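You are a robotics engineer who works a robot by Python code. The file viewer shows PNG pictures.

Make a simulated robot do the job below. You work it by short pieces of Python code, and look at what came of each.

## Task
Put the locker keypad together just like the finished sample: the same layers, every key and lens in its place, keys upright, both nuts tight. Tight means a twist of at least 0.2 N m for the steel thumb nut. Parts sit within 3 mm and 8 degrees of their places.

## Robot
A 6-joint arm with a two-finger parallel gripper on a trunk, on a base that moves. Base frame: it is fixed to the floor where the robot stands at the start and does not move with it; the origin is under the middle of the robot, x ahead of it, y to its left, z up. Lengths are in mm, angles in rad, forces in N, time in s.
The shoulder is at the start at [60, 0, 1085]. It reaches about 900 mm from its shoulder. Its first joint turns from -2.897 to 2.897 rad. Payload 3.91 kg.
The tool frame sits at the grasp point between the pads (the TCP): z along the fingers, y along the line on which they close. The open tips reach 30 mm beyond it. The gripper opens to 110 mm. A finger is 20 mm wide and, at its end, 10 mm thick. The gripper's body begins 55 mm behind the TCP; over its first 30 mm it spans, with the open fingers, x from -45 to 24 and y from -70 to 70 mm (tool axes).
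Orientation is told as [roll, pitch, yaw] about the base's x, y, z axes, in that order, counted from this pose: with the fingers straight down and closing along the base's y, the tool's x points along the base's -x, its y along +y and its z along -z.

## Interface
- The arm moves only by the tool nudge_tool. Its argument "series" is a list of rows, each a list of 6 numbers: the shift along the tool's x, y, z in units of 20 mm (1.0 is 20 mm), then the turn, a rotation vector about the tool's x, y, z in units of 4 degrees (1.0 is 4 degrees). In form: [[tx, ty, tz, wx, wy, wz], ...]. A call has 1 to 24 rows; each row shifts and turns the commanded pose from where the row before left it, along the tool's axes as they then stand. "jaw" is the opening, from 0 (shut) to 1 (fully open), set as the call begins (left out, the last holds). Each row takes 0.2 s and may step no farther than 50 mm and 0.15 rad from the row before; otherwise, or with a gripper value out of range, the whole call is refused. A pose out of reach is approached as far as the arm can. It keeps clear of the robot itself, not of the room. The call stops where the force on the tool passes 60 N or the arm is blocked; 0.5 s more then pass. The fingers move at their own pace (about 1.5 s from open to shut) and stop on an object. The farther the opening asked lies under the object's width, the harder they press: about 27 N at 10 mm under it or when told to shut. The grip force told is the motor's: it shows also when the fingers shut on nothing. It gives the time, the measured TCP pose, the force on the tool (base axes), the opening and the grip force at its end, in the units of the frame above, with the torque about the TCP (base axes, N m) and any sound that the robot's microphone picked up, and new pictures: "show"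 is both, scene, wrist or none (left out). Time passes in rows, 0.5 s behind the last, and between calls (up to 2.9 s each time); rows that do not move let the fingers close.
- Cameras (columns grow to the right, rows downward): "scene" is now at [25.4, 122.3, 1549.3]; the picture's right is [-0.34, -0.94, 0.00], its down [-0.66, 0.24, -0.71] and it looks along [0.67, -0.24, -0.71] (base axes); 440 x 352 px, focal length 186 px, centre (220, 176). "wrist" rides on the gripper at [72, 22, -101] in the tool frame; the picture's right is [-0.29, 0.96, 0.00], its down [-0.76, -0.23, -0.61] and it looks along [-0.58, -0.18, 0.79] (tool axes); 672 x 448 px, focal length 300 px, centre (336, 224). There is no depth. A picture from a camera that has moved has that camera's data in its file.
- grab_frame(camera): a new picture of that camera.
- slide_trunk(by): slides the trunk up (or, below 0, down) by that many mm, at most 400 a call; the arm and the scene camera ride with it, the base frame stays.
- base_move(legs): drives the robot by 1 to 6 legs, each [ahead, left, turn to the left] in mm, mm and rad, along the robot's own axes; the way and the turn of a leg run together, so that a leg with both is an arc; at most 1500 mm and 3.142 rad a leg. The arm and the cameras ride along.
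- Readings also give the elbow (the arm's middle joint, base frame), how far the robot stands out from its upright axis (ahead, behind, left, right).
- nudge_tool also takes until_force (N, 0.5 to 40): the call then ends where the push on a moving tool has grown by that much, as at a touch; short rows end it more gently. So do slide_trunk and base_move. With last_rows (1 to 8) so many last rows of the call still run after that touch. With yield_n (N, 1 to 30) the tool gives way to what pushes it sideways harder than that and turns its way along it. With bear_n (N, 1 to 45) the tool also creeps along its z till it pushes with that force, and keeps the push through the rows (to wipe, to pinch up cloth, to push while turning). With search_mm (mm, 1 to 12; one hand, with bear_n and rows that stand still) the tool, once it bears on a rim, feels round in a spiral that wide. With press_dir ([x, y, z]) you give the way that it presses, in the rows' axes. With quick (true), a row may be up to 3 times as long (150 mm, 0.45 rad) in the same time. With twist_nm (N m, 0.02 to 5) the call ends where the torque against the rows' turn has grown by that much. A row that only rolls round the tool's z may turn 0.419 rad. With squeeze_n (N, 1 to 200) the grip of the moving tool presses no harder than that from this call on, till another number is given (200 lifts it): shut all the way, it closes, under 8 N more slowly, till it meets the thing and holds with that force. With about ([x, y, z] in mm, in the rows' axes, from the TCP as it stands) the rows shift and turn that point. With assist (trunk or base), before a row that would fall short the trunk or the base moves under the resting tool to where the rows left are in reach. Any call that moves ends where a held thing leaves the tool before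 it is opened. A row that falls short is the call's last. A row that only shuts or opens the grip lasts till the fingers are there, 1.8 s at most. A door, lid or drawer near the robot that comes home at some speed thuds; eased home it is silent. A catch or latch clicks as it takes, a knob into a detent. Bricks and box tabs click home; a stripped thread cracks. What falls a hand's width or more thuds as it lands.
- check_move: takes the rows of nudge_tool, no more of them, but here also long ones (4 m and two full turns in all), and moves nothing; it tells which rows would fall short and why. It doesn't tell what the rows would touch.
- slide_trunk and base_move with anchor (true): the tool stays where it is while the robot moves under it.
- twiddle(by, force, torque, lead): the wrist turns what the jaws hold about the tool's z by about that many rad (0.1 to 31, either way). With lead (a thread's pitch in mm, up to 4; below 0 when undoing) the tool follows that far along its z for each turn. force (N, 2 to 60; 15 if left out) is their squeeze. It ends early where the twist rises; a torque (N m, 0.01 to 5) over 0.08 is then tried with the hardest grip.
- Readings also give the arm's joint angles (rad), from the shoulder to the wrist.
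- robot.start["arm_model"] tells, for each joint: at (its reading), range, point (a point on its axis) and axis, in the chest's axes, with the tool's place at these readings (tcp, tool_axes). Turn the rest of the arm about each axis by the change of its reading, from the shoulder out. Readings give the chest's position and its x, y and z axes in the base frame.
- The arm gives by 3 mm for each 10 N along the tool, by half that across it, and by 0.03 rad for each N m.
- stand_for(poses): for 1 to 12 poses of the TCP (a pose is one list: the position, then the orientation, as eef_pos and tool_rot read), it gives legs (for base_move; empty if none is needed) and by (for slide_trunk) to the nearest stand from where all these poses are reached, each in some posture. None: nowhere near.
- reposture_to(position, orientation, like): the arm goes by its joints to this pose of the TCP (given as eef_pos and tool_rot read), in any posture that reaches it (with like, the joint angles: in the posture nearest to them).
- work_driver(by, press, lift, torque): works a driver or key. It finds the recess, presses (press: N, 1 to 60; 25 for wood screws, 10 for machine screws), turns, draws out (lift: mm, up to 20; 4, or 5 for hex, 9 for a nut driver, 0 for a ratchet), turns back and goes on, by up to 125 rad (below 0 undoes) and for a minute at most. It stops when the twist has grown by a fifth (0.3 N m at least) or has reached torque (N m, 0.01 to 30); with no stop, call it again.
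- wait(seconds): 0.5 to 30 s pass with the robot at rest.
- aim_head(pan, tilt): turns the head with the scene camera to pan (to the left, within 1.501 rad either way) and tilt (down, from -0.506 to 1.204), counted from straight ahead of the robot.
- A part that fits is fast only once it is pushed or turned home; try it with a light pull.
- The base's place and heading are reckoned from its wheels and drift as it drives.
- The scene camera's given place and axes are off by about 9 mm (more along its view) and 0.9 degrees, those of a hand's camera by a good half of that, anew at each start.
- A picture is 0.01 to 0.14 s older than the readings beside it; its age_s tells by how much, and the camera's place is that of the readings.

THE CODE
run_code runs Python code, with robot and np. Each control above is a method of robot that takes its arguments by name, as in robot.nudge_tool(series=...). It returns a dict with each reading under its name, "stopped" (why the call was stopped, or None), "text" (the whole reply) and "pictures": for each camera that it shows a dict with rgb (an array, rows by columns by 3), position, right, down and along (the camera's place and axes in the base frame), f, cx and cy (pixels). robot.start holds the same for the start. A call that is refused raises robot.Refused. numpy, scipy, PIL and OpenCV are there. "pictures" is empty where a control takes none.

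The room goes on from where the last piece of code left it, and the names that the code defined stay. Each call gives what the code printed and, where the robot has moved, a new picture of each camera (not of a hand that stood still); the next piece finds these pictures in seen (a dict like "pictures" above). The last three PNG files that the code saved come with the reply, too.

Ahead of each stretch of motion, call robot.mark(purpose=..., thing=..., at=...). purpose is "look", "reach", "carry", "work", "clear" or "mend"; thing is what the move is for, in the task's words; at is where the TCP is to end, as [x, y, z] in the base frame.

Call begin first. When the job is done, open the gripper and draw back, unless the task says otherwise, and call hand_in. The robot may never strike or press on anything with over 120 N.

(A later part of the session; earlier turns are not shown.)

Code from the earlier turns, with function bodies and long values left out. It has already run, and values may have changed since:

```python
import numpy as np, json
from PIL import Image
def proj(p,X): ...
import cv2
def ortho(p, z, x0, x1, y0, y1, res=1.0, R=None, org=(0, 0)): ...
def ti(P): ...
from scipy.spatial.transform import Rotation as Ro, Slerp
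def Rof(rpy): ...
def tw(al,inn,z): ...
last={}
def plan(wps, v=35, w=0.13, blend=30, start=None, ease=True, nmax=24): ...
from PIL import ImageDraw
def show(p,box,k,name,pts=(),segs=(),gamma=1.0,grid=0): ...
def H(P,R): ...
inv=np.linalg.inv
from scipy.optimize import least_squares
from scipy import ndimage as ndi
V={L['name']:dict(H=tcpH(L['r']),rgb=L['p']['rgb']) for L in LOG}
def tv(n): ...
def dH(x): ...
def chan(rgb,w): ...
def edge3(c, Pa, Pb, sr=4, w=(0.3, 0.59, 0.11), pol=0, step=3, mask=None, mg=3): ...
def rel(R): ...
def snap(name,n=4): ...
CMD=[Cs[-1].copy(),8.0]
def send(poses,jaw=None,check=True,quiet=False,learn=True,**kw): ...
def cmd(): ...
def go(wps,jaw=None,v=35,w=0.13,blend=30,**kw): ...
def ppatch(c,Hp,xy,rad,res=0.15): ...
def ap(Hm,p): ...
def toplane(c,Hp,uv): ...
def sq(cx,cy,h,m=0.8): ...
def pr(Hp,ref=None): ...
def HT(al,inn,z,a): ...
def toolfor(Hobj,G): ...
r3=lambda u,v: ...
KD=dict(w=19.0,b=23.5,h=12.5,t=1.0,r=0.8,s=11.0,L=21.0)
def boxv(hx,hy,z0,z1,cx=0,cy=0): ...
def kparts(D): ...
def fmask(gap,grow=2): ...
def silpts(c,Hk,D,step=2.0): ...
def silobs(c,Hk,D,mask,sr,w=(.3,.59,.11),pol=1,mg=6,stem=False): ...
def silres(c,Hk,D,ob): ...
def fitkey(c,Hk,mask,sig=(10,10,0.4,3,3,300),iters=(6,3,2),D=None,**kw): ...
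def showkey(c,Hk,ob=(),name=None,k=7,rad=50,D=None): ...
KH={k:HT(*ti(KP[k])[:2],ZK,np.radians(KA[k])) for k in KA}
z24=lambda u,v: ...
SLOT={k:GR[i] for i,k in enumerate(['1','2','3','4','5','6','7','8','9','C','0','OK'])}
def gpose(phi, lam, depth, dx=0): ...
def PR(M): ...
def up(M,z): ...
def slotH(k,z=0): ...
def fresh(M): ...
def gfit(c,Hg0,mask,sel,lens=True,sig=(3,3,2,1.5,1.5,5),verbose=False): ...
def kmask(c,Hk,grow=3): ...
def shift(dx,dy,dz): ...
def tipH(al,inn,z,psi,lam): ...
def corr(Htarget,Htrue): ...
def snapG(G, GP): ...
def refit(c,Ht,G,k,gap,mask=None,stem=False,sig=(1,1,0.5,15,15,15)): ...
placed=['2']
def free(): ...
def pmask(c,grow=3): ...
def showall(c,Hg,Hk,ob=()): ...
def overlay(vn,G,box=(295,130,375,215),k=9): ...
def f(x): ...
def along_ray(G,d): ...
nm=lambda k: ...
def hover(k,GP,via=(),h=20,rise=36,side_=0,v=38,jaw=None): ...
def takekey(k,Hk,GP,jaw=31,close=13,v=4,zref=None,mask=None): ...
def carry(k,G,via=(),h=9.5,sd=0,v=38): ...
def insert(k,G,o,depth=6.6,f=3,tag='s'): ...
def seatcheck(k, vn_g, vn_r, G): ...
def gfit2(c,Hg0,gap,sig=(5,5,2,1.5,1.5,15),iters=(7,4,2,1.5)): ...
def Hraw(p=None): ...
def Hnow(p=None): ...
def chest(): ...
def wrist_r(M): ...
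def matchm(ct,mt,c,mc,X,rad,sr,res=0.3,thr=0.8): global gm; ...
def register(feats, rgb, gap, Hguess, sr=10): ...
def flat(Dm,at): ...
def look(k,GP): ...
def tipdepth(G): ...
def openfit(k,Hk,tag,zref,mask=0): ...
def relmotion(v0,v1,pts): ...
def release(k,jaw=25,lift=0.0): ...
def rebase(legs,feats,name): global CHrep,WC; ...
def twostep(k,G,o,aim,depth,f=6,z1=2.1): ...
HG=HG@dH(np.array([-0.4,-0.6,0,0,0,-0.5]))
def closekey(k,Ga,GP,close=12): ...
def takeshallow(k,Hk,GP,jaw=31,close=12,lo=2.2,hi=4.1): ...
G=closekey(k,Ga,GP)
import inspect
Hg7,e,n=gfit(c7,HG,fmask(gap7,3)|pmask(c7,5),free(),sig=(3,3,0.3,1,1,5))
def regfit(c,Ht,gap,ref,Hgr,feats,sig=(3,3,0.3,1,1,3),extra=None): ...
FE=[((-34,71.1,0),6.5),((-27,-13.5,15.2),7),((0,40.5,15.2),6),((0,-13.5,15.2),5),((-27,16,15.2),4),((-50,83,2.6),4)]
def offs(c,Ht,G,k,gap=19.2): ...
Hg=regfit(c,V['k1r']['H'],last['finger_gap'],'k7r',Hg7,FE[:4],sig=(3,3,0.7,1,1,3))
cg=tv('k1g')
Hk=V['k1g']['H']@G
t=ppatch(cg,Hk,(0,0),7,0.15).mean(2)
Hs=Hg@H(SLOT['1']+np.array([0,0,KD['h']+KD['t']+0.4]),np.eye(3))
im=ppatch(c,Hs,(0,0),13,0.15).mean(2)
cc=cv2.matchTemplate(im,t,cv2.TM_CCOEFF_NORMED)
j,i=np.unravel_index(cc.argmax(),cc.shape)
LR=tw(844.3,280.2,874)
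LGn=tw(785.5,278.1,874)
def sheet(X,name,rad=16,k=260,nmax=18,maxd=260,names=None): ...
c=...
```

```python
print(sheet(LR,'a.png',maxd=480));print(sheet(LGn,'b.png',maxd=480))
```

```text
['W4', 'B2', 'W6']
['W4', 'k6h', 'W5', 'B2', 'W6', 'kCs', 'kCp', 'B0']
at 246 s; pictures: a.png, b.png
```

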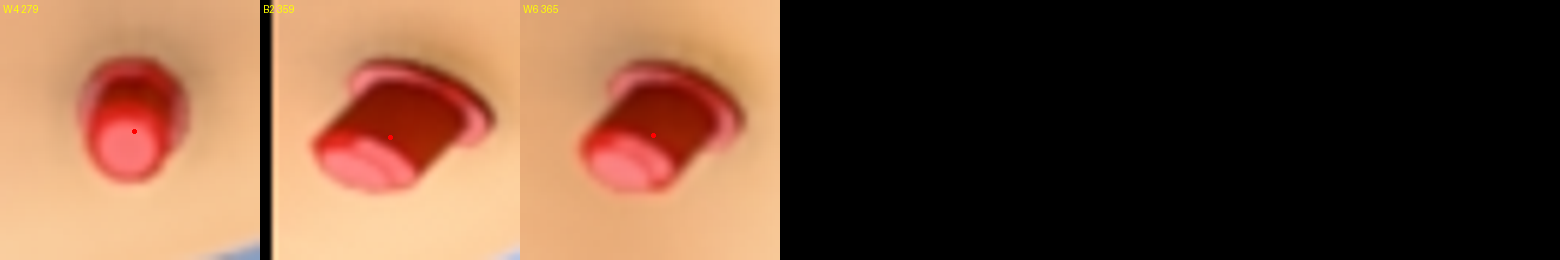

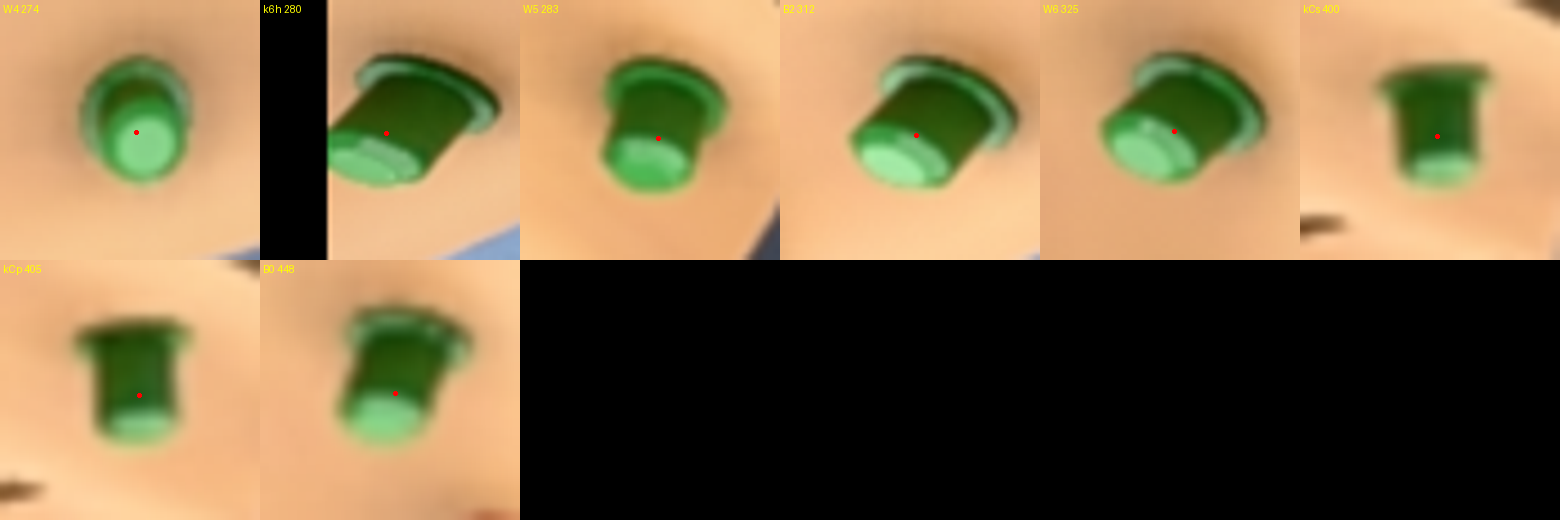

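```python
from scipy.spatial import ConvexHull
_an=np.linspace(0,2*np.pi,48,endpoint=False)
def cylpts(r,z0,z1):
    r=r*1.001;ring=np.c_[r*np.cos(_an),r*np.sin(_an)];return np.r_[np.c_[ring,np.full(48,z0)],np.c_[ring,np.full(48,z1)]]
def hulls(c,Hp,parts):
    out=[]
    for r,z0,z1 in parts:
        uv=proj(c,ap(Hp,cylpts(r,z0,z1)));h=ConvexHull(uv);out.append((uv[h.vertices],h.equations))
    return out
def sdist(hs,q): return np.min([np.max(q@e[:,:2].T+e[:,2],axis=1) for _,e in hs],axis=0)
def siledges(c,Hp,parts,w,mask,sr=3,mg=6,step=1.5,pol=1):
    g=chan(c['rgb'],w);hs=hulls(c,Hp,parts);out=[];ss=np.arange(-sr,sr+.01,0.25)
    for i,(vs,_) in enumerate(hs):
        cl=np.r_[vs,vs[:1]];L=np.r_[0,np.cumsum(np.linalg.norm(np.diff(cl,axis=0),axis=1))];cen=vs.mean(0)
        for s_ in np.arange(0,L[-1],step):
            j=min(np.searchsorted(L,s_,side='right')-1,len(vs)-1);t=(cl[j+1]-cl[j])/(L[j+1]-L[j]);q=cl[j]+t*(s_-L[j]);n=np.array([t[1],-t[0]])
            if n@(q-cen)<0:n=-n
            oth=[h for k_,h in enumerate(hs) if k_!=i]
            if oth and sdist(oth,q[None])[0]<0.3: continue
            if not(sr+2<q[0]<670-sr and sr+2<q[1]<446-sr) or mask[int(q[1]),int(q[0])]: continue
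            p_=np.mean([ndi.map_coordinates(g,((q+t*k*0.6)[None]+ss[:,None]*n-0.5).T[::-1],order=1) for k in(-1,0,1)],0)
            d=ndi.gaussian_filter1d(p_,2.5,order=1)*4;d=np.abs(d) if pol==0 else d*pol;k=d.argmax()
            if k<1 or k>len(d)-2 or d[k]<mg: continue
            out.append(q+n*(ss[k]+0.125*(d[k-1]-d[k+1])/(d[k-1]-2*d[k]+d[k+1])))
    return np.array(out).reshape(-1,2)
# lens frame: origin at the flange's underside
LD=dict(rf=7.7,tf=1.3,rb=6.0,hb=13.0,rc=4.7,hc=14.3)
def lparts(D=None):
    D=D or LD;return [(D['rf'],0,D['tf']),(D['rb'],0,D['hb']),(D['rc'],0,D['hc'])]
def silfit(obs,Hp,w,partsf,D,free_=(),sig=(10,10,0.05,0.5,0.5),iters=(5,3,2),pershift=0.0,mg=6,pol=1,dsig=2.0):
    # obs: list of (cam, mask)
    n=len(obs);x=np.zeros(5+len(free_)+2*n);H0_=Hp.copy()
    def un(x):
        D_=dict(D);[D_.__setitem__(k,D[k]+x[5+i]) for i,k in enumerate(free_)];return H0_@dH(np.r_[x[:5],0]),D_,x[5+len(free_):].reshape(n,2)
    for sr in iters:
        Hq,D_,sh=un(x);E=[]
        for i,(c,m) in enumerate(obs):
            c2=dict(c,cx=c['cx']+sh[i,0],cy=c['cy']+sh[i,1]);E.append(siledges(c2,Hq,partsf(D_),w,m,sr,mg,pol=pol))
        def f(x):
            Hq,D_,sh=un(x);o=[sdist(hulls(c,Hq,partsf(D_)),e-sh[i])/0.25 for i,((c,m),e) in enumerate(zip(obs,E)) if len(e)]
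            return np.r_[np.concatenate(o),x[:5]/np.array(sig),x[5:5+len(free_)]/dsig,sh.ravel()/max(pershift,1e-3)]
        so=least_squares(f,x,loss='soft_l1',diff_step=None,x_scale=1.0);x=so.x
    Hq,D_,sh=un(x);ne=sum(len(e) for e in E)
    return Hq,D_,float(np.median(np.abs(so.fun[:ne]))*0.25),E,sh
def showsil(c,Hp,parts,E,name,rad=35,k=9,gamma=1.0):
    u=proj(c,ap(Hp,[0,0,6]));sg=[]
    for vs,_ in hulls(c,Hp,parts): sg+=[(vs[i],vs[(i+1)%len(vs)]) for i in range(len(vs))]
    return show(c,(u[0]-rad,u[1]-rad,u[0]+rad,u[1]+rad),k,name,pts=E,segs=sg,gamma=gamma)
def vm(n_):
    v=V[n_];return tv(n_),fmask(v['r']['finger_gap'] if v.get('r') else 110,2)
HLg,D1,e,E,sh=silfit([vm(n_) for n_ in['W4','k6h','W5','B2','W6','kCp']],HT(785.5,278.1,865.5,0),(1,0,0),lparts,LD,free_=('rf','rb','hb','rc','hc'),sig=(10,10,3,.5,.5),pershift=0.5)
print(pr(HLg),D1,e,sh)
HLr,D2,e,E2,sh=silfit([vm(n_) for n_ in['W4','B2','W6']],HT(844.3,280.2,865.5,0),(0,1,0),lparts,LD,free_=('rf','rb','hb','rc','hc'),sig=(10,10,3,.5,.5),pershift=0.5)
print(pr(HLr),D2,e,sh)
S=Image.new('RGB',(1500,600))
for i,n_ in enumerate(['W4','k6h','W5','B2','W6']): S.paste(showsil(tv(n_),HLg,lparts(D1),E[i],None,rad=25,k=6),(300*i,0))
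for i,n_ in enumerate(['W4','B2','W6']): S.paste(showsil(tv(n_),HLr,lparts(D2),E2[i],None,rad=25,k=6),(300*i,300))
S.save('a.png')
im=ortho  # keep
show(tv('W4'),(0,0,672,448),2,'b.png')
```

```text
[784.9  278.19 866.27] rot [-0.17 -0.05  0.  ] {'rf': np.float64(7.983820055717888), 'tf': 1.3, 'rb': np.float64(5.683735584529142), 'hb': np.float64(12.565828518812577), 'rc': np.float64(4.739751024551222), 'hc': np.float64(13.938775884875884)} 0.09578465527805236 [[ 0.07 -0.14]
 [ 1.33 -0.11]
 [-0.12  0.33]
 [ 0.18  0.02]
 [-0.73  0.19]
 [ 0.09 -0.45]]
[844.72 280.07 866.33] rot [-0.12  0.01 -0.  ] {'rf': np.float64(7.991042229015539), 'tf': 1.3, 'rb': np.float64(5.608971562272221), 'hb': np.float64(12.706306142128955), 'rc': np.float64(4.0022763464099835), 'hc': np.float64(14.767788874431652)} 0.08079332463361766 [[-0.21 -0.05]
 [ 0.24 -0.1 ]
 [-0.58  0.19]]
at 246 s; pictures: a.png, b.png
```

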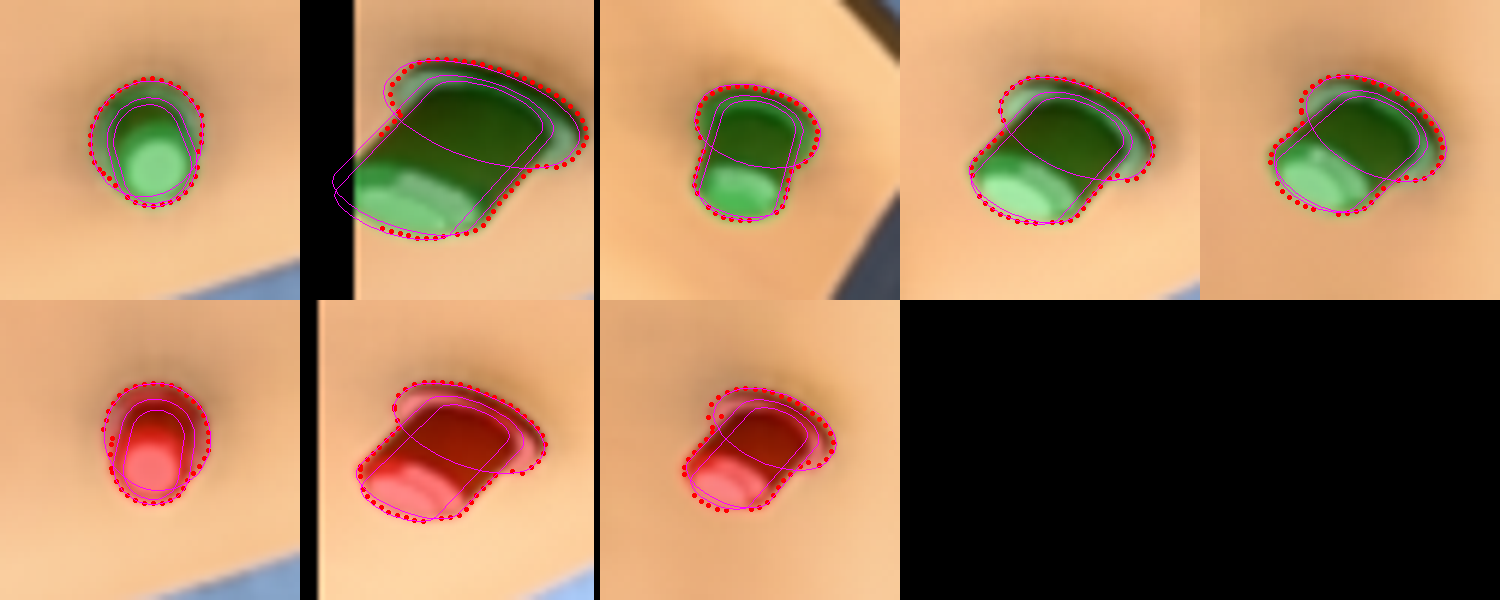

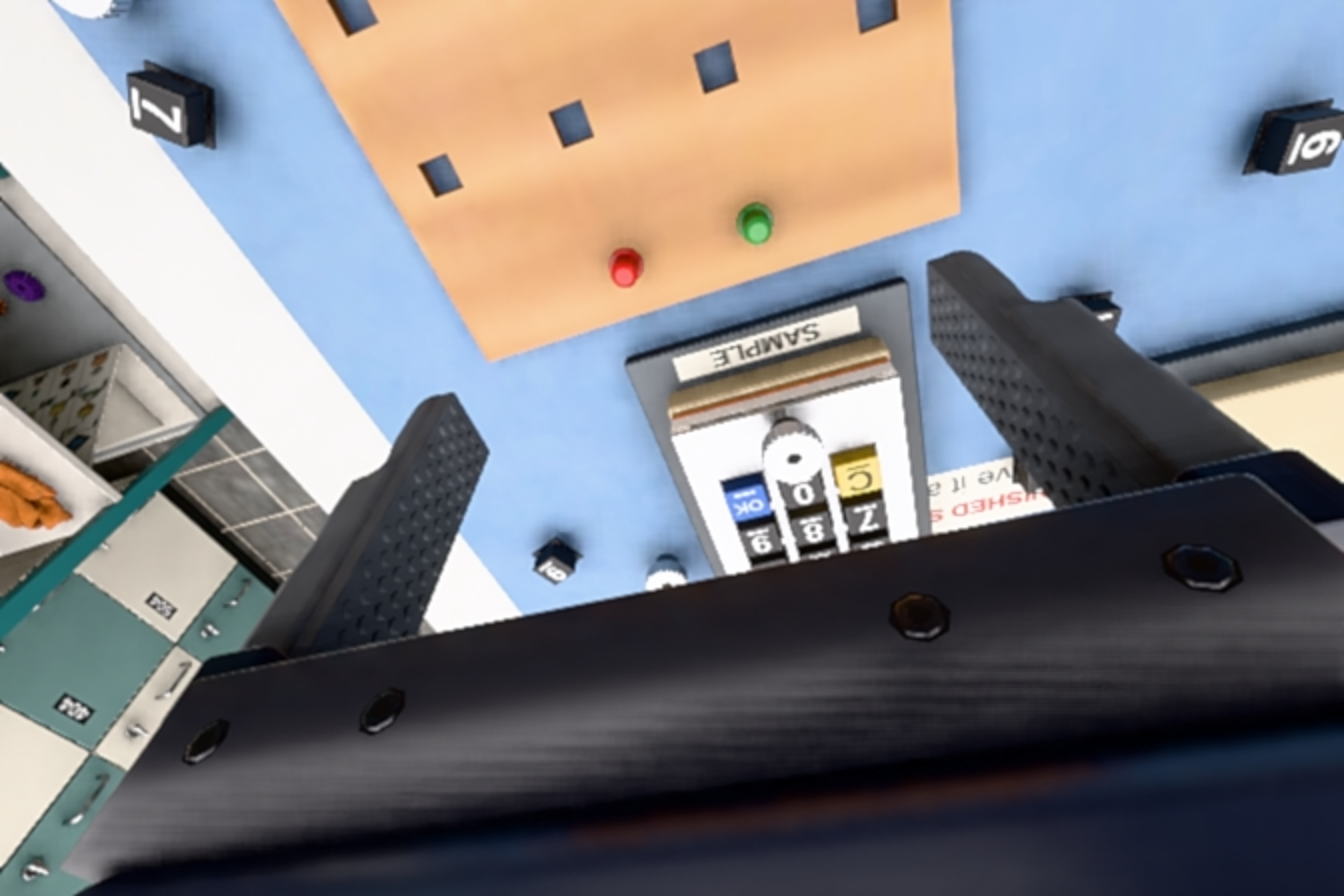

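```python
LD=dict(rf=8.0,tf=1.3,rb=5.7,hb=12.7,rc=4.6,hc=14.1)
ZL=866.2
HLr=HT(844.7,280.1,ZL,0.03);HLg=HT(784.9,278.2,ZL,0.03)
def lgrip(lam,ztip):
    R=Rof([0,0,np.pi/2])@Ro.from_rotvec([0,-lam,0]).as_matrix();return H(np.array([0,0,ztip])-30*R[:,2],R)@H(np.array([0,0.45,0]),np.eye(3))
GPL=lgrip(0.0,6.0);Hgp=fresh(HLr@GPL);print(ti(Hgp[:3,3]),rel(Hgp[:3,:3]),wrist_r(Hgp))
P,R=cmd()
robot.mark(purpose="reach",thing="red lens",at=[*Hgp[:3,3]])
r=go([(P+[0,0,34],R),PR(up(Hgp,72)),PR(up(Hgp,18))],v=38,w=0.14,blend=22,jaw=28)
c=snap('Lrh');m=fmask(r['finger_gap'],2)
Hl,D_,e,E,_=silfit([(c,m)],HLr,(0,1,0),lparts,LD,iters=(7,4,2));print(pr(Hl),e,len(E[0]))
Hl2,D_,e,E2,_=silfit([(c,m)],Hl,(0,1,0),lparts,LD,free_=('rb','hb'),sig=(10,10,3,.5,.5),iters=(2,2));print(pr(Hl2),D_,e,len(E2[0]))
showsil(c,Hl,lparts(),E[0],'a.png',rad=40,k=10)
```

```text
[844.25 280.09 902.2 ] [0.03 0.   0.  ] 612.2811387991278
t 250.3 T [844.07 280.23 921.26] psi,leanU,leanN 0.0291 -0.0026 0.0022 F(U,N,z) [-0.8   0.06 -0.2 ] M [-0.   -0.02  0.  ] gap 28.5 0.1 stop None q4 0.857 q7 -0.62
  err UNz [-0.18  0.14  1.06] rot [ 2.17  2.55 -0.9 ]
[844.99 279.17 866.18] rot [ 0.07 -0.03 30.  ] 0.14341913590834565 69
[844.97 279.1  866.49] rot [ 0.05 -0.06 30.  ] {'rf': 8.0, 'tf': 1.3, 'rb': np.float64(5.728361135059802), 'hb': np.float64(12.170420869354038), 'rc': 4.6, 'hc': 14.1} 0.07203995205838964 65
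at 250 s; pictures: scene, wrist, a.png
```

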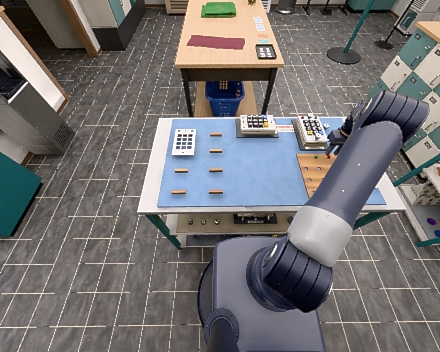

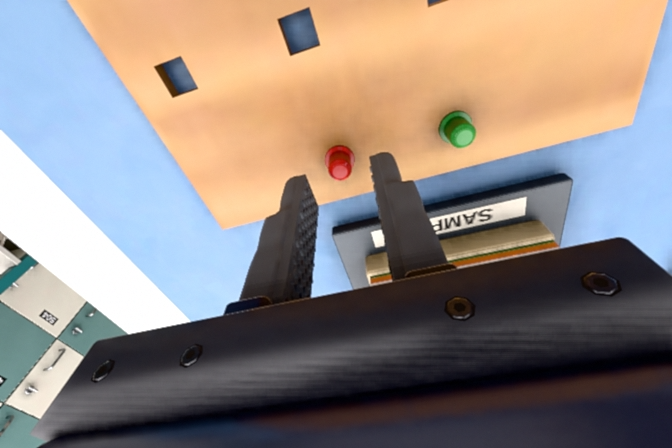

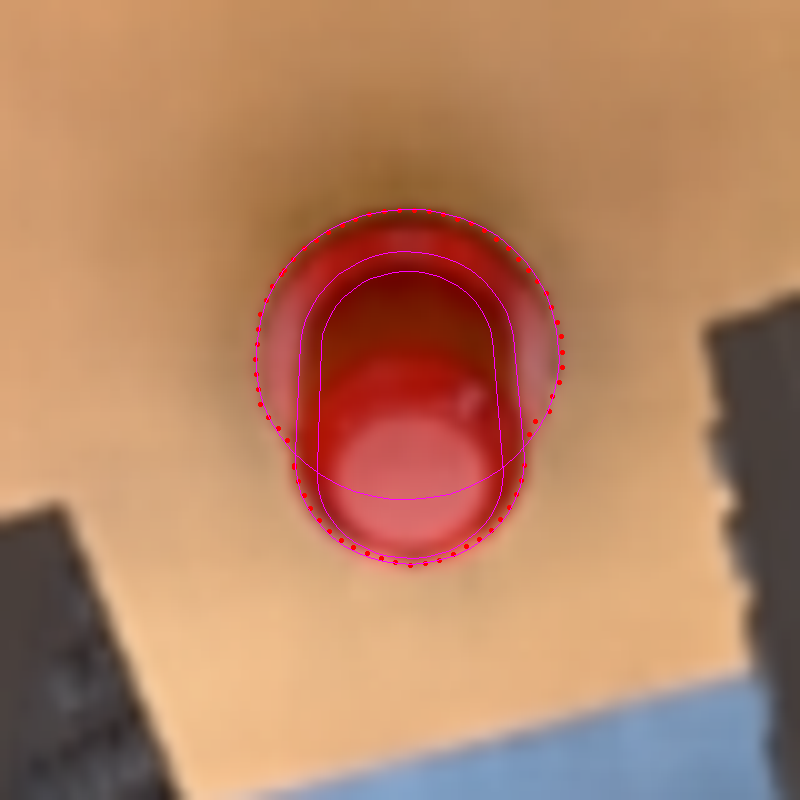

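```python
LD.update(hb=12.4,hc=13.9);ZL=866.3
Hg_,D_,e,E,_=silfit([(c,m)],HT(784.9,278.2,ZL,0.03),(1,0,0),lparts,LD,iters=(7,4,2));print('green',pr(Hg_),e);HLg=Hg_
Hl,D_,e,E,_=silfit([(c,m)],HT(845,279.2,ZL,0.03),(0,1,0),lparts,LD,iters=(4,2));print('red',pr(Hl),e);HLr=Hl
Hc_=corr(HLr@GPL,V['Lrh']['H']);dz=CMD[0][2,3]-Hc_[2,3]
r=send(plan([PR(up(Hc_,dz*0.6)),PR(Hc_)],v=5,blend=2,start=cmd()),jaw=22,until_force=6)
c=snap('Lra');m=fmask(r['finger_gap'],2)
Hl,D_,e,E,_=silfit([(c,m)],HLr,(0,1,0),lparts,LD,iters=(5,3,2));print(pr(Hl),e,len(E[0]),'in tool',(inv(V['Lra']['H'])@Hl)[:3,3])
Hl2,D_,e,E2,_=silfit([(c,m)],Hl,(0,1,0),lparts,LD,sig=(10,10,3,.5,.5),iters=(2,2));print(pr(Hl2),e,len(E2[0]))
showsil(c,Hl,lparts(),E[0],'a.png',rad=40,k=10)
```

```text
green [785.34 277.31 866.32] rot [-0.04 -0.01 30.  ] 0.10729671884371328
red [844.99 279.17 866.3 ] rot [-0.   -0.03 30.  ] 0.09767221253770231
t 251.8 T [843.62 279.92 901.11] psi,leanU,leanN 0.0298 -0.0027 0.0008 F(U,N,z) [ 0.24 -0.35  0.3 ] M [ 0.04 -0.02 -0.01] gap 21.4 0.1 stop None q4 0.859 q7 -0.63
  err UNz [-1.08  0.89 -0.26] rot [ 2.73  4.96 -0.98]
[844.8  280.16 866.3 ] rot [ 0.05  0.07 30.  ] 0.13330675720033192 62 in tool [-0.17 -1.28 34.8 ]
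[844.8  280.17 866.29] rot [ 0.11  0.16 30.  ] 0.13389857724416743 62
at 252 s; pictures: scene, wrist, a.png
```

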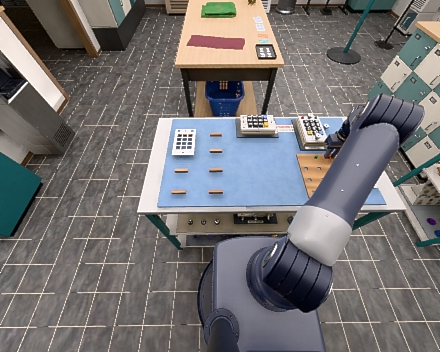

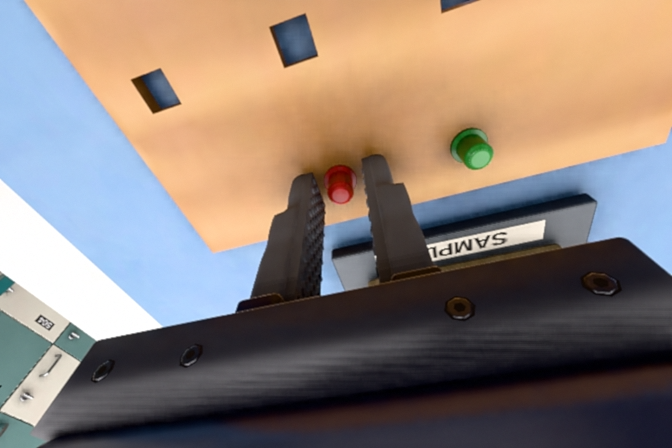

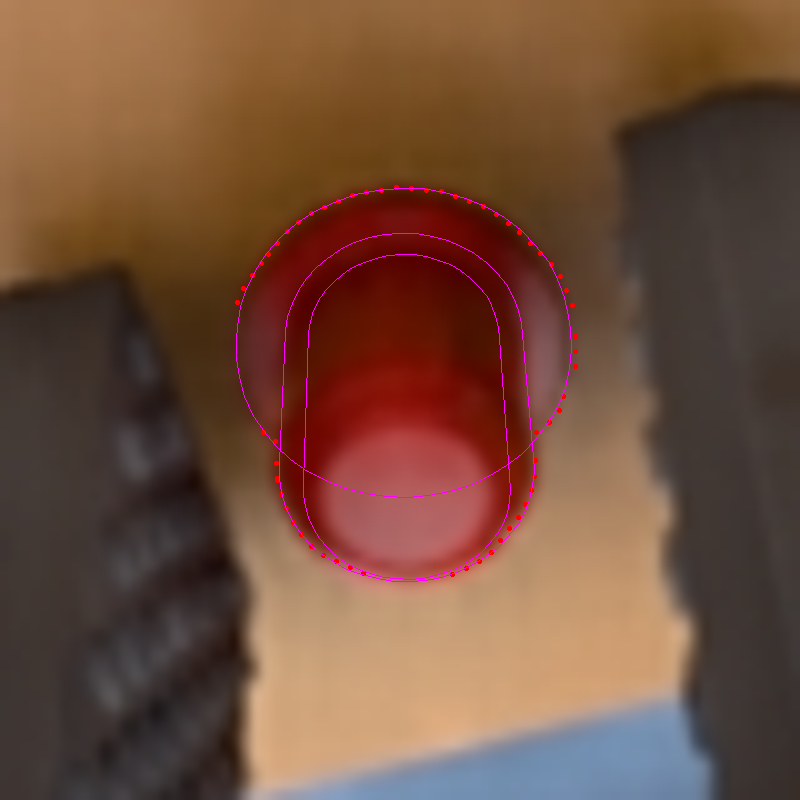

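```python
P,R=cmd()
r=send([(P+R@np.array([0,-0.6,0]),R)]*3,jaw=4,check=False,learn=False)
c=snap('Lrg');Ht=V['Lrg']['H'];m=fmask(r['finger_gap'],0)
Hl,D_,e,E,_=silfit([(c,m)],Hl,(0,1,0),lparts,LD,iters=(3,2,2),mg=4);GL=inv(Ht)@Hl;print(pr(Hl),e,len(E[0]),'in tool',GL[:3,3])
a=showsil(c,Hl,lparts(),E[0],None,rad=40,k=9,gamma=0.7);b=showsil(tv('Lra'),Hl,[],[],None,rad=40,k=9,gamma=0.7);b=showsil(c,Hl,[],[],None,rad=40,k=9,gamma=0.7)
S=Image.new('RGB',(1440,720));S.paste(a,(0,0));S.paste(b,(720,0));S.save('a.png')
```

```text
t 253.0 T [844.51 279.44 902.29] psi,leanU,leanN 0.0291 0.0056 -0.0017 F(U,N,z) [ 0.72  0.57 -0.5 ] M [-0.02 -0.02 -0.04] gap 10.9 16.4 stop None q4 0.860 q7 -0.62
  | mean force: [-0.05, 0.09, -0.01]
  err UNz [-0.65  0.28  0.95] rot [-0.16 -3.92 -1.55]
[844.88 280.36 866.31] rot [ 0.03  0.08 30.  ] 0.12744028928659645 21 in tool [-0.97 -0.19 35.98]
at 253 s; pictures: scene, wrist, a.png
```

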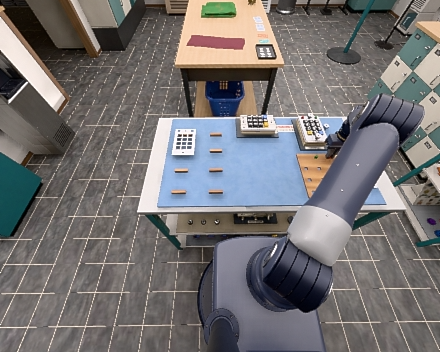

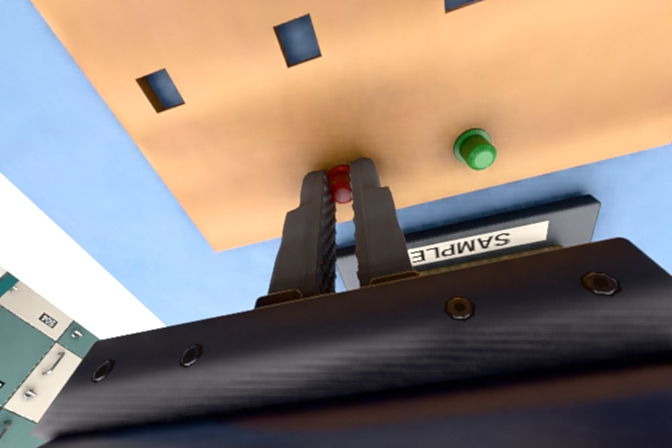

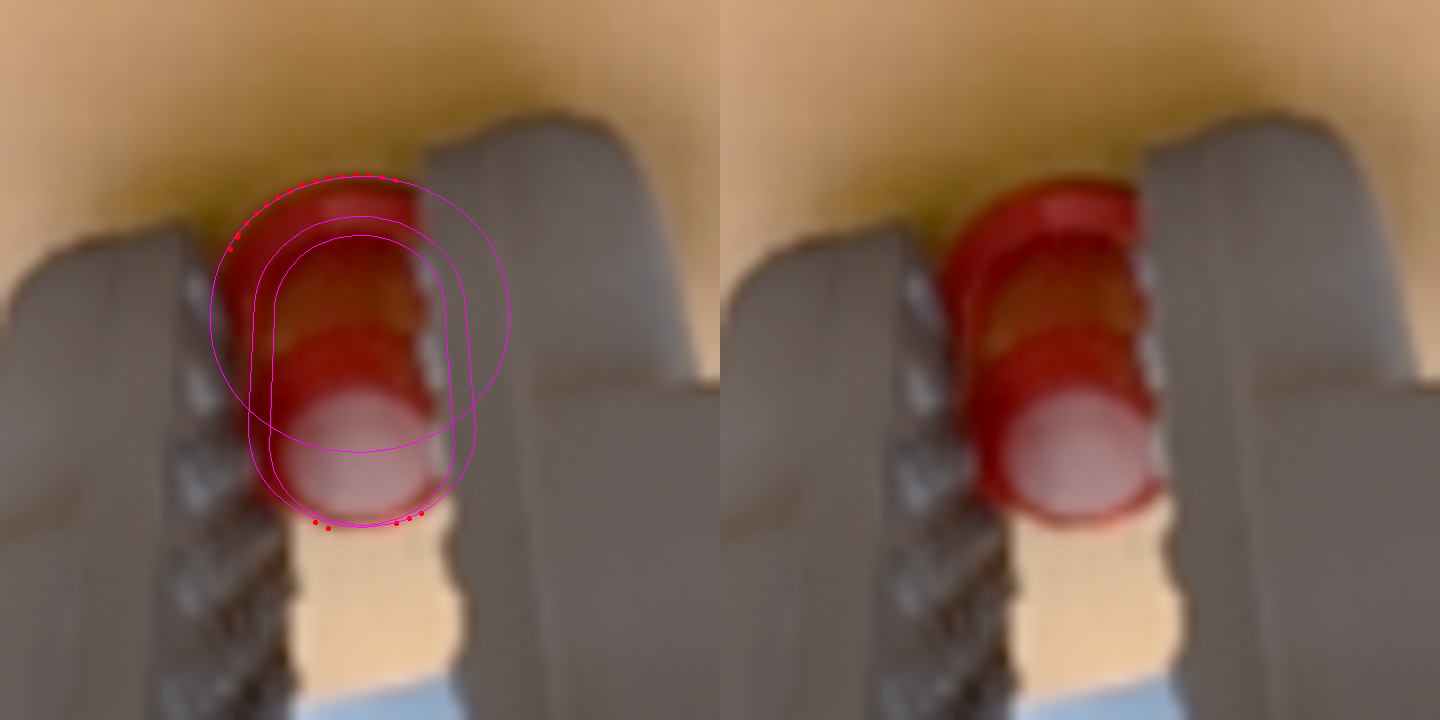

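```python
print(pr(HG))
RZ=lambda a:H(np.zeros(3),Ro.from_rotvec([0,0,a]).as_matrix())
LH={'r':np.array([-34,71.1,0]),'g':np.array([34,71.1,0])}
def lensH(k,z=0): return HG@H(LH[k]+[0,0,z],np.eye(3))@RZ(-np.pi/2)
Hpre=fresh(lensH('r',11)@inv(GL));print(ti(Hpre[:3,3]),rel(Hpre[:3,:3]),wrist_r(Hpre))
robot.mark(purpose="carry",thing="red lens",at=[*up(Hpre,-11)[:3,3]])
P,R=cmd()
ps=[(P+[0,0,3],R),(P+[0,0,9],R)]+plan([(P+[0,0,84],R),PR(up(Hpre,36)),PR(Hpre)],v=38,w=0.14,blend=24,start=(P+[0,0,9],R))
r=send(ps)
c=snap('Lrp');Ht=V['Lrp']['H'];m=fmask(r['finger_gap'],0)
Hl,D_,e,E,_=silfit([(c,m)],Ht@GL,(0,1,0),lparts,LD,iters=(3,2,2),mg=8);print(e,len(E[0]),'in tool',(inv(Ht)@Hl)[:3,3],GL[:3,3])
Hg=regfit(c,Ht,r['finger_gap'],'k7r',Hg7,FE[1:4]);print(pr(Hg,HG))
print('by arm',ap(inv(HG),Hl[:3,3])-LH['r'],'by keys',ap(inv(Hg),Hl[:3,3])-LH['r'])
showsil(c,Hl,lparts(),E[0],'a.png',rad=50,k=8,gamma=0.8)
```

```text
[523.42 471.96 901.18] rot [   0.      0.   1590.49]
[452.63 435.66 948.16] [ 0.02  0.01 -0.  ] 664.6898305354454
t 257.8 T [451.79 434.14 949.11] psi,leanU,leanN 0.0198 0.0088 -0.0046 F(U,N,z) [ 0.45 -0.8  -0.1 ] M [0.01 0.02 0.  ] gap 10.9 16.3 stop None q4 0.501 q7 0.06
  err UNz [-0.84 -1.52  0.95] rot [-2.85 -3.2   1.01]
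0.05050085441916963 21 in tool [-1.16 -0.04 35.97] [-0.97 -0.19 35.98]
2 [[-27.0, -13.5], [0.0, -13.5]] [ 0.1   0.2  -0.11 -0.32]
[0.46 0.93 0.35] rot [-0.02  0.81  1.29]
by arm [-1.42  0.91 11.96] by keys [-1.8   0.02 11.58]
at 258 s; pictures: scene, wrist, a.png
```

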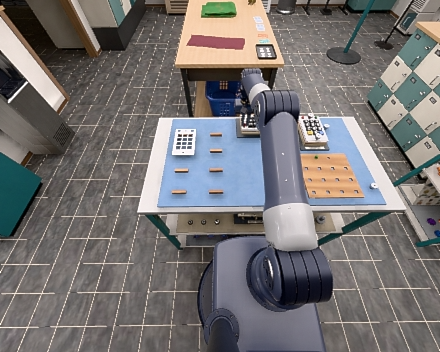

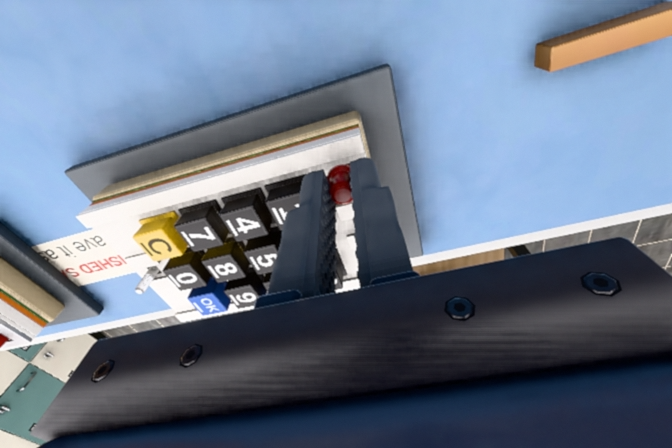

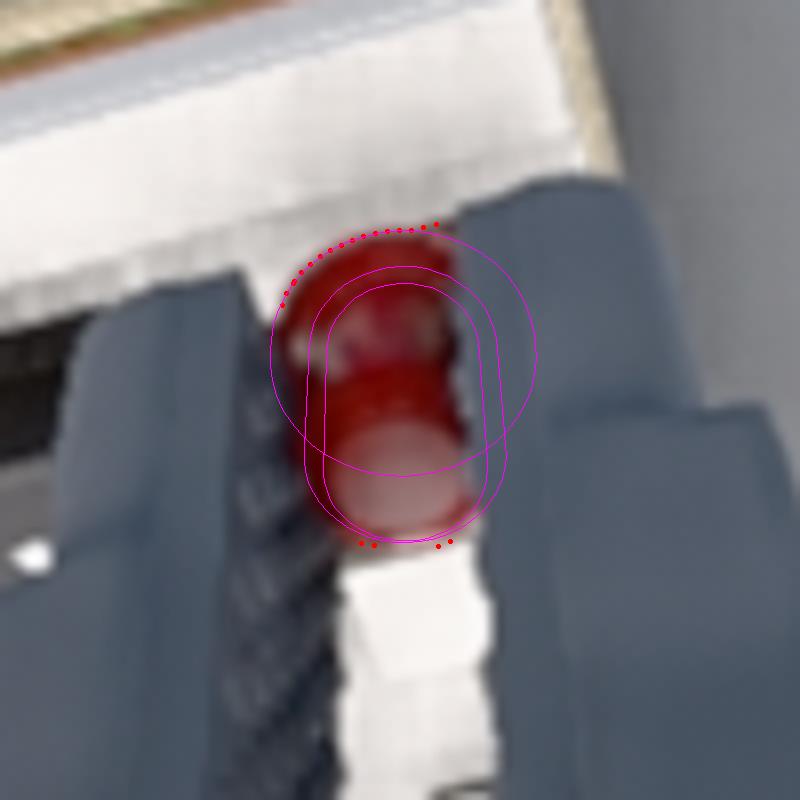

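```python
REF={'k7r':Hg7}
for n_ in['k1p','k1s','k1r']:
    REF[n_]=regfit(tv(n_),V[n_]['H'],V[n_]['r']['finger_gap'],'k7r',Hg7,FE[:4],sig=(3,3,0.5,1,1,3));print(n_,pr(REF[n_],HG))
c4=tv('k4r');pl0=list(placed);placed[:]=[k_ for k_ in pl0 if k_ not in('7','1')]
REF['k4r'],e,n=gfit(c4,HG,fmask(V['k4r']['r']['finger_gap'],3)|pmask(c4,5),free(),sig=(3,3,0.3,1,1,5));placed[:]=pl0;print(pr(REF['k4r'],HG),e,n)
def mreg(c,gap,feats,Hg0,sig=(3,3,0.6,1,1,3),extra=None,verbose=True):
    mc=fmask(gap,1);ob=[]
    if extra is not None: mc=mc|extra
    for ref,p,rad in feats:
        X=ap(REF[ref],p);m=matchm(tv(ref),fmask(V[ref]['r']['finger_gap'],1),c,mc,X,rad,3.5,res=0.2)
        if m: ob.append((ref,np.array(p,float),m[0]))
    Ps=np.array([o[1] for o in ob]);uv=np.array([o[2] for o in ob])
    f=lambda x:np.r_[((proj(c,ap(Hg0@dH(x),Ps))-uv)/0.3).ravel(),x/np.array(sig)]
    so=least_squares(f,np.zeros(6),loss='soft_l1')
    if verbose:
        for o,r_ in zip(ob,(so.fun[:-6]*0.3).reshape(-1,2)): print('  ',o[0],o[1],r_.round(2))
    return Hg0@dH(so.x)
FM=[(rf,p,rad) for rf in['k7r','k1p','k1r','k4r'] for p,rad in[((-51,83,2.6),3.5),((-51,-83,2.6),3.5),((-27,-13.5,15.2),6.5),((-27,13.5,15.2),5.5),((-27,-40.5,15.2),6.5),((0,-40.5,15.2),6),((0,-13.5,15.2),5),((-38,52,1.5),2.5)]]
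Hg=mreg(c,10.9,FM,HG);print(pr(Hg,HG),'lens',ap(inv(Hg),Hl[:3,3])-LH['r'])
segs=[(proj(c,ap(Hg,a)),proj(c,ap(Hg,b))) for a,b in sq(-34,71.1,4.05,0)]
show(c,(290,130,400,230),9,'a.png',segs=segs,gamma=0.8);show(c,(290,130,400,230),9,'b.png',gamma=0.8)
```

```text
2 [[-34.0, 71.1], [-27.0, -13.5]] [-0.02 -0.01  0.02  0.01]
k1p [-0.12  1.    0.32] rot [0.02 0.87 0.52]
2 [[-34.0, 71.1], [-27.0, -13.5]] [ 0.06 -0.02 -0.06  0.04]
k1s [ 0.07  1.54 -0.22] rot [-0.03  0.82  0.91]
1 [[-34.0, 71.1]] [-0. -0.]
k1r [0.12 1.62 0.25] rot [-0.01  0.86  0.92]
[-0.57  0.5  -0.04] rot [-1.93  1.65 -0.87] 0.16270650535602066 87
   k7r [-51.   83.    2.6] [0.18 3.31]
   k7r [-51.  -83.    2.6] [-0.43 -0.54]
   k7r [-27.  -13.5  15.2] [0.61 0.27]
   k7r [  0.  -13.5  15.2] [0.79 0.29]
   k1p [-51.   83.    2.6] [-0.97 -0.47]
   k1p [-51.  -83.    2.6] [-0.5  -0.29]
   k1p [-27.  -13.5  15.2] [0.61 0.29]
   k1p [-27.  -40.5  15.2] [-0.77  0.05]
   k1p [  0.  -40.5  15.2] [-0.03 -0.21]
   k1r [-51.   83.    2.6] [-0.98 -0.44]
   k1r [-51.  -83.    2.6] [-0.36 -0.06]
   k1r [-27.  -40.5  15.2] [0.35 0.08]
   k1r [  0.  -40.5  15.2] [0.72 0.43]
   k4r [-51.   83.    2.6] [-0.39  2.29]
   k4r [-51.  -83.    2.6] [-0.01 -0.08]
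   k4r [-27.   13.5  15.2] [ 0.36 -0.35]
   k4r [-27.  -40.5  15.2] [ 0.51 -0.16]
[-0.69  2.9   2.44] rot [ 0.67 -0.32  3.81] lens [-0.47 -1.86  9.48]
at 258 s; pictures: a.png, b.png
```

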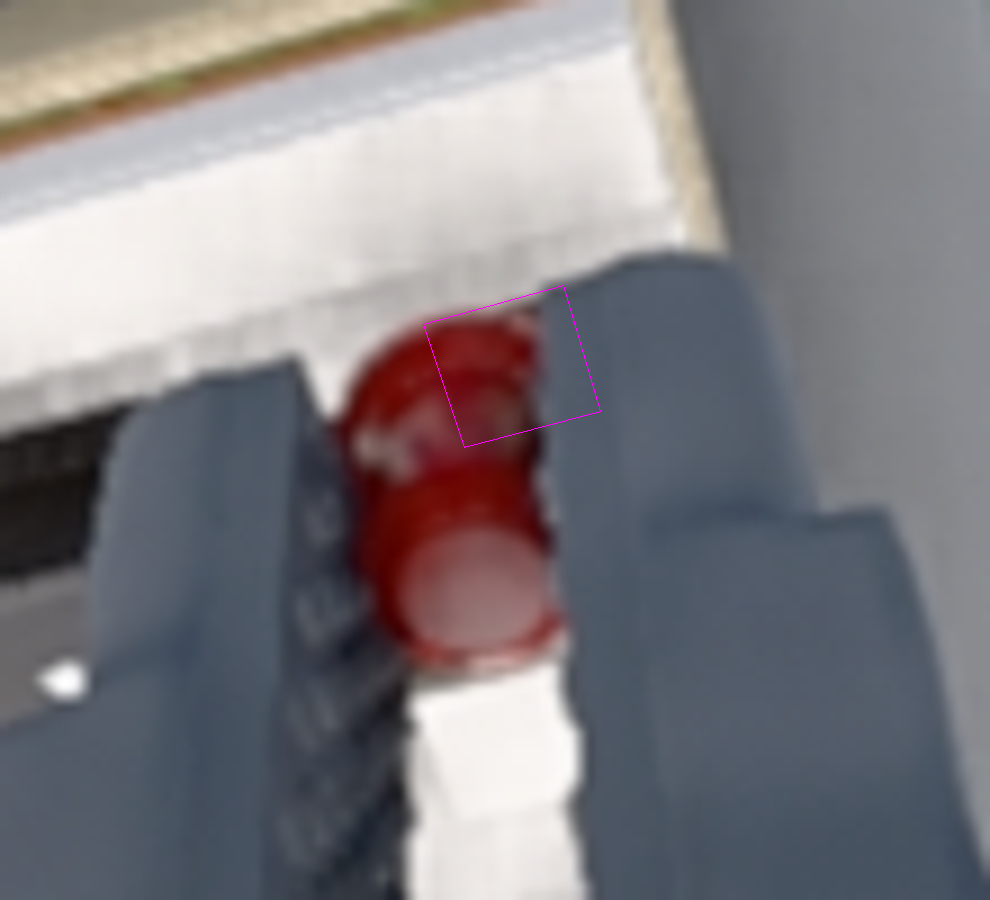

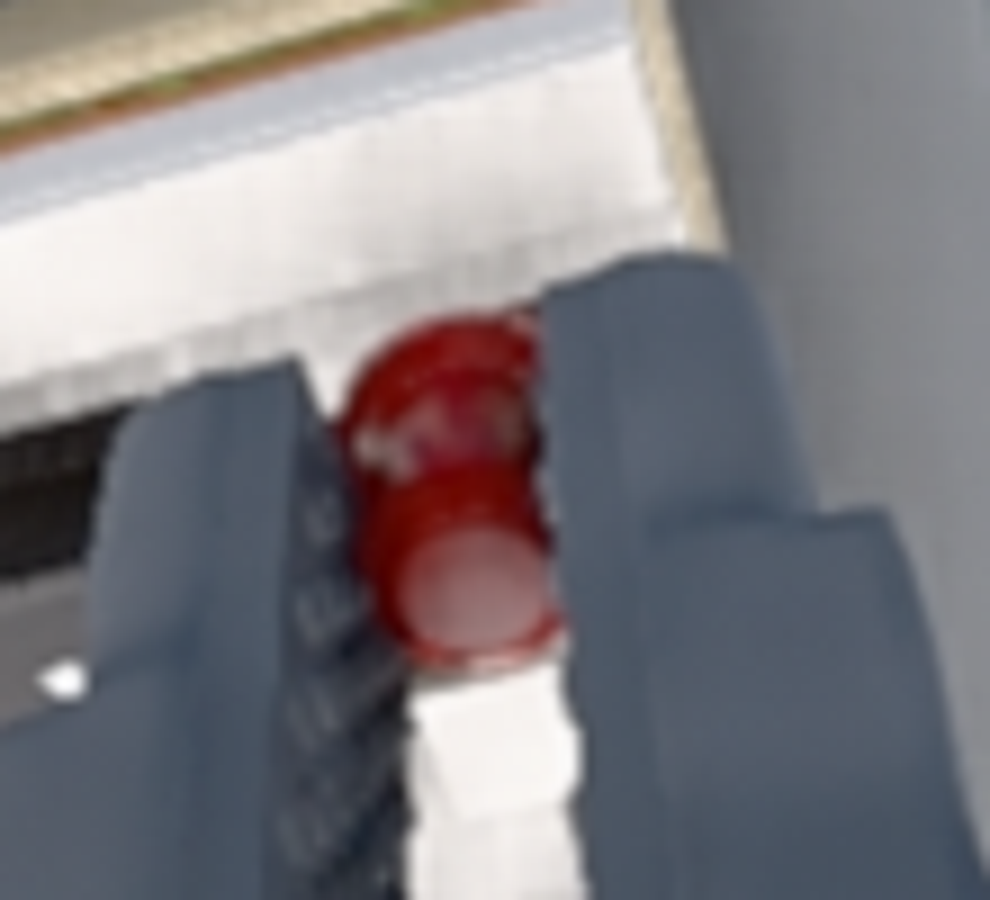

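```python
def edgepos(c,Hp,a,b,w=(.2,.3,.5),sr=4,pol=0,mask=None):
    e=edge3(c,ap(Hp,a),ap(Hp,b),sr=sr,w=w,pol=pol,step=1.5,mask=mask if mask is not None else np.zeros((448,672),np.uint8),mg=3)
    X=toplane(c,Hp@H(np.array([0,0,a[2]]),np.eye(3)),e);k=0 if a[0]==b[0] else 1
    return (round(float(np.median(X[:,k])),2),round(float(X[:,k].std()),2),len(X)) if len(X) else None
def holepos(c,Hp,k='r',m=None):
    x,y,_=LH[k];o=[edgepos(c,Hp,a,b,sr=4,pol=1,mask=m) for a,b in sq(x,y,4.0,1.2)]
    if None in o: return o
    return np.array([(o[1][0]+o[3][0])/2,(o[0][0]+o[2][0])/2,o[1][0]-o[3][0],o[2][0]-o[0][0]])
for n_ in['k7r','k4r','k1p','k1q','k1s','k1r','Lrp']:
    cc=tv(n_);m_=fmask(V[n_]['r']['finger_gap'],2)
    hp=holepos(cc,HG,m=m_) if n_!='Lrp' else None
    e1=edgepos(cc,HG,(-51.8,55,2.6),(-51.8,80,2.6),sr=3.5,pol=-1,mask=m_);e2=edgepos(cc,HG,(-50.5,84.5,2.6),(-44,84.5,2.6),sr=4,pol=-1,mask=m_)
    e1b=edgepos(cc,HG,(-51.8,55,2.6),(-51.8,80,2.6),sr=3.5,pol=1,mask=m_);e2b=edgepos(cc,HG,(-50.5,84.5,2.6),(-44,84.5,2.6),sr=4,pol=1,mask=m_)
    print(n_,hp,e1,e2,'|',e1b,e2b, ap(inv(HG),cc['position']).round(0))
S=Image.new('RGB',(1500,500))
for i,n_ in enumerate(['k7r','k1r','Lrp']):
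    p_=ppatch(tv(n_),HG@H(np.array([0,0,2.6]),np.eye(3)),(-42,72),20,0.08);S.paste(Image.fromarray(np.clip(p_,0,255).astype(np.uint8)),(500*i,0))
S.save('a.png')
```

```text
k7r [-34.01  72.17   8.5    8.52] None None | (-52.0, 0.02, 46) (85.35, 0.04, 12) [-95.   5. 140.]
k4r [-34.51  71.42   8.52   8.54] None None | (-52.42, 0.02, 45) (84.44, 0.02, 12) [-94.  32. 130.]
k1p [-33.91  71.92   8.53   8.48] None None | (-51.93, 0.02, 38) (85.07, 0.04, 10) [-95.  59. 144.]
k1q [-34.27  71.58   8.53   8.54] None None | (-52.3, 0.03, 38) (84.72, 0.05, 10) [-96.  59. 144.]
k1s [-33.99  72.31   8.52   8.34] None None | (-51.93, 0.03, 39) (85.43, 0.04, 10) [-95.  60. 140.]
k1r [-33.75  72.4    8.57   8.28] None None | (-51.71, 0.04, 39) (85.62, 0.03, 10) [-95.  59. 140.]
Lrp None (-50.34, 0.0, 1) (83.23, 0.05, 3) | (-51.26, 0.06, 35) (84.8, 0.08, 9) [-103.   90.  142.]
at 258 s; pictures: a.png
```

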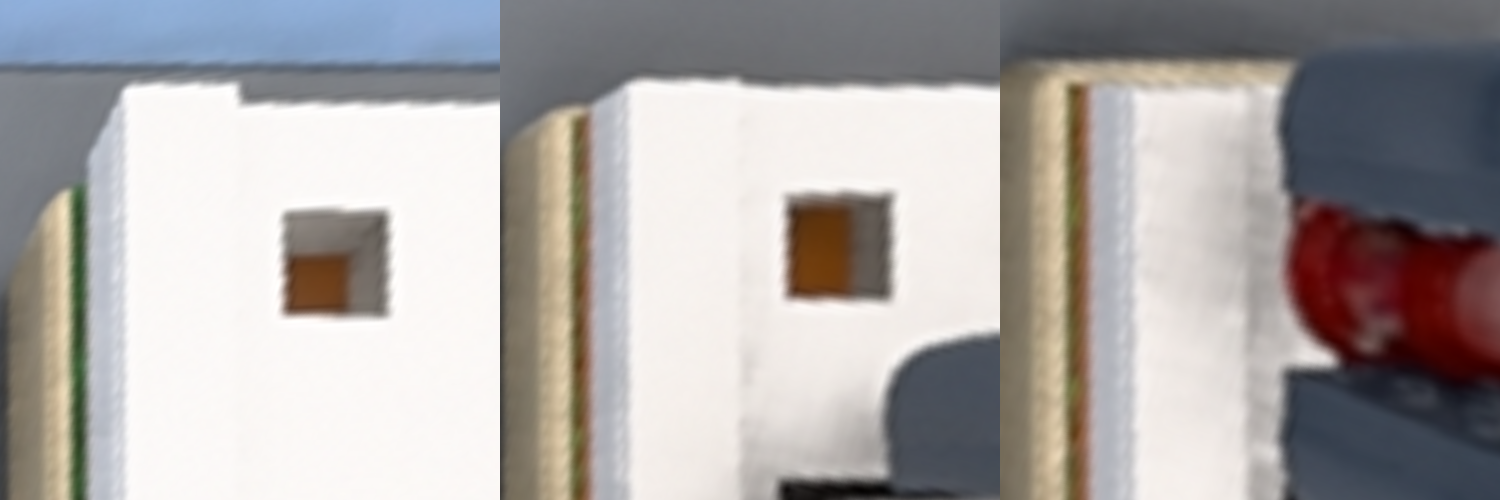

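```python
GLr=GL.copy();GLr[1,3]=-0.3
def loffs(name,GL_=None):
    c=snap(name);Ht=V[name]['H'];m=fmask(last['finger_gap'],2)
    e1=edgepos(c,HG,(-51.8,55,2.6),(-51.8,80,2.6),sr=3.5,pol=1,mask=m);e2=edgepos(c,HG,(-50.5,84.7,2.6),(-44,84.7,2.6),sr=3,pol=1,mask=m)
    hole=np.array([e1[0]+18.0,e2[0]-13.15,0]);Hl=Ht@GLr;o=ap(inv(HG),Hl[:3,3])-hole
    Hl2,D_,e,E,_=silfit([(c,fmask(last['finger_gap'],0))],Hl,(0,1,0),lparts,LD,iters=(2,2),mg=8)
    print(e1,e2,'lens from hole',o,'in tool now',(inv(Ht)@Hl2)[:3,3])
    segs=[(proj(c,ap(HG,a)),proj(c,ap(HG,b))) for a,b in sq(hole[0],hole[1],4.25,0)]
    S=Image.new('RGB',(1440,720));S.paste(show(c,(300,140,380,220),9,None,segs=segs,gamma=0.8),(0,0));S.paste(show(c,(300,140,380,220),9,None,gamma=0.8),(720,0));S.save('a.png');return o
r=send([shift(1.4,0,-0.8),shift(2.0,-0.05,-2.6)],learn=False)
o=loffs('Lrq')
```

```text
t 258.5 T [452.74 436.65 945.94] psi,leanU,leanN 0.0203 0.0083 -0.0041 F(U,N,z) [-0.39  0.59  0.4 ] M [-0.03  0.01 -0.03] gap 10.9 16.4 stop None q4 0.478 q7 0.06
  err UNz [ 0.21 -0.82  0.26] rot [-1.92 -2.28  1.38]
(-51.63, 0.09, 36) (85.2, 0.08, 9) lens from hole [ 0.54 -1.29  8.78] in tool now [-1.45 -0.62 35.99]
at 259 s; pictures: scene, wrist, a.png
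```

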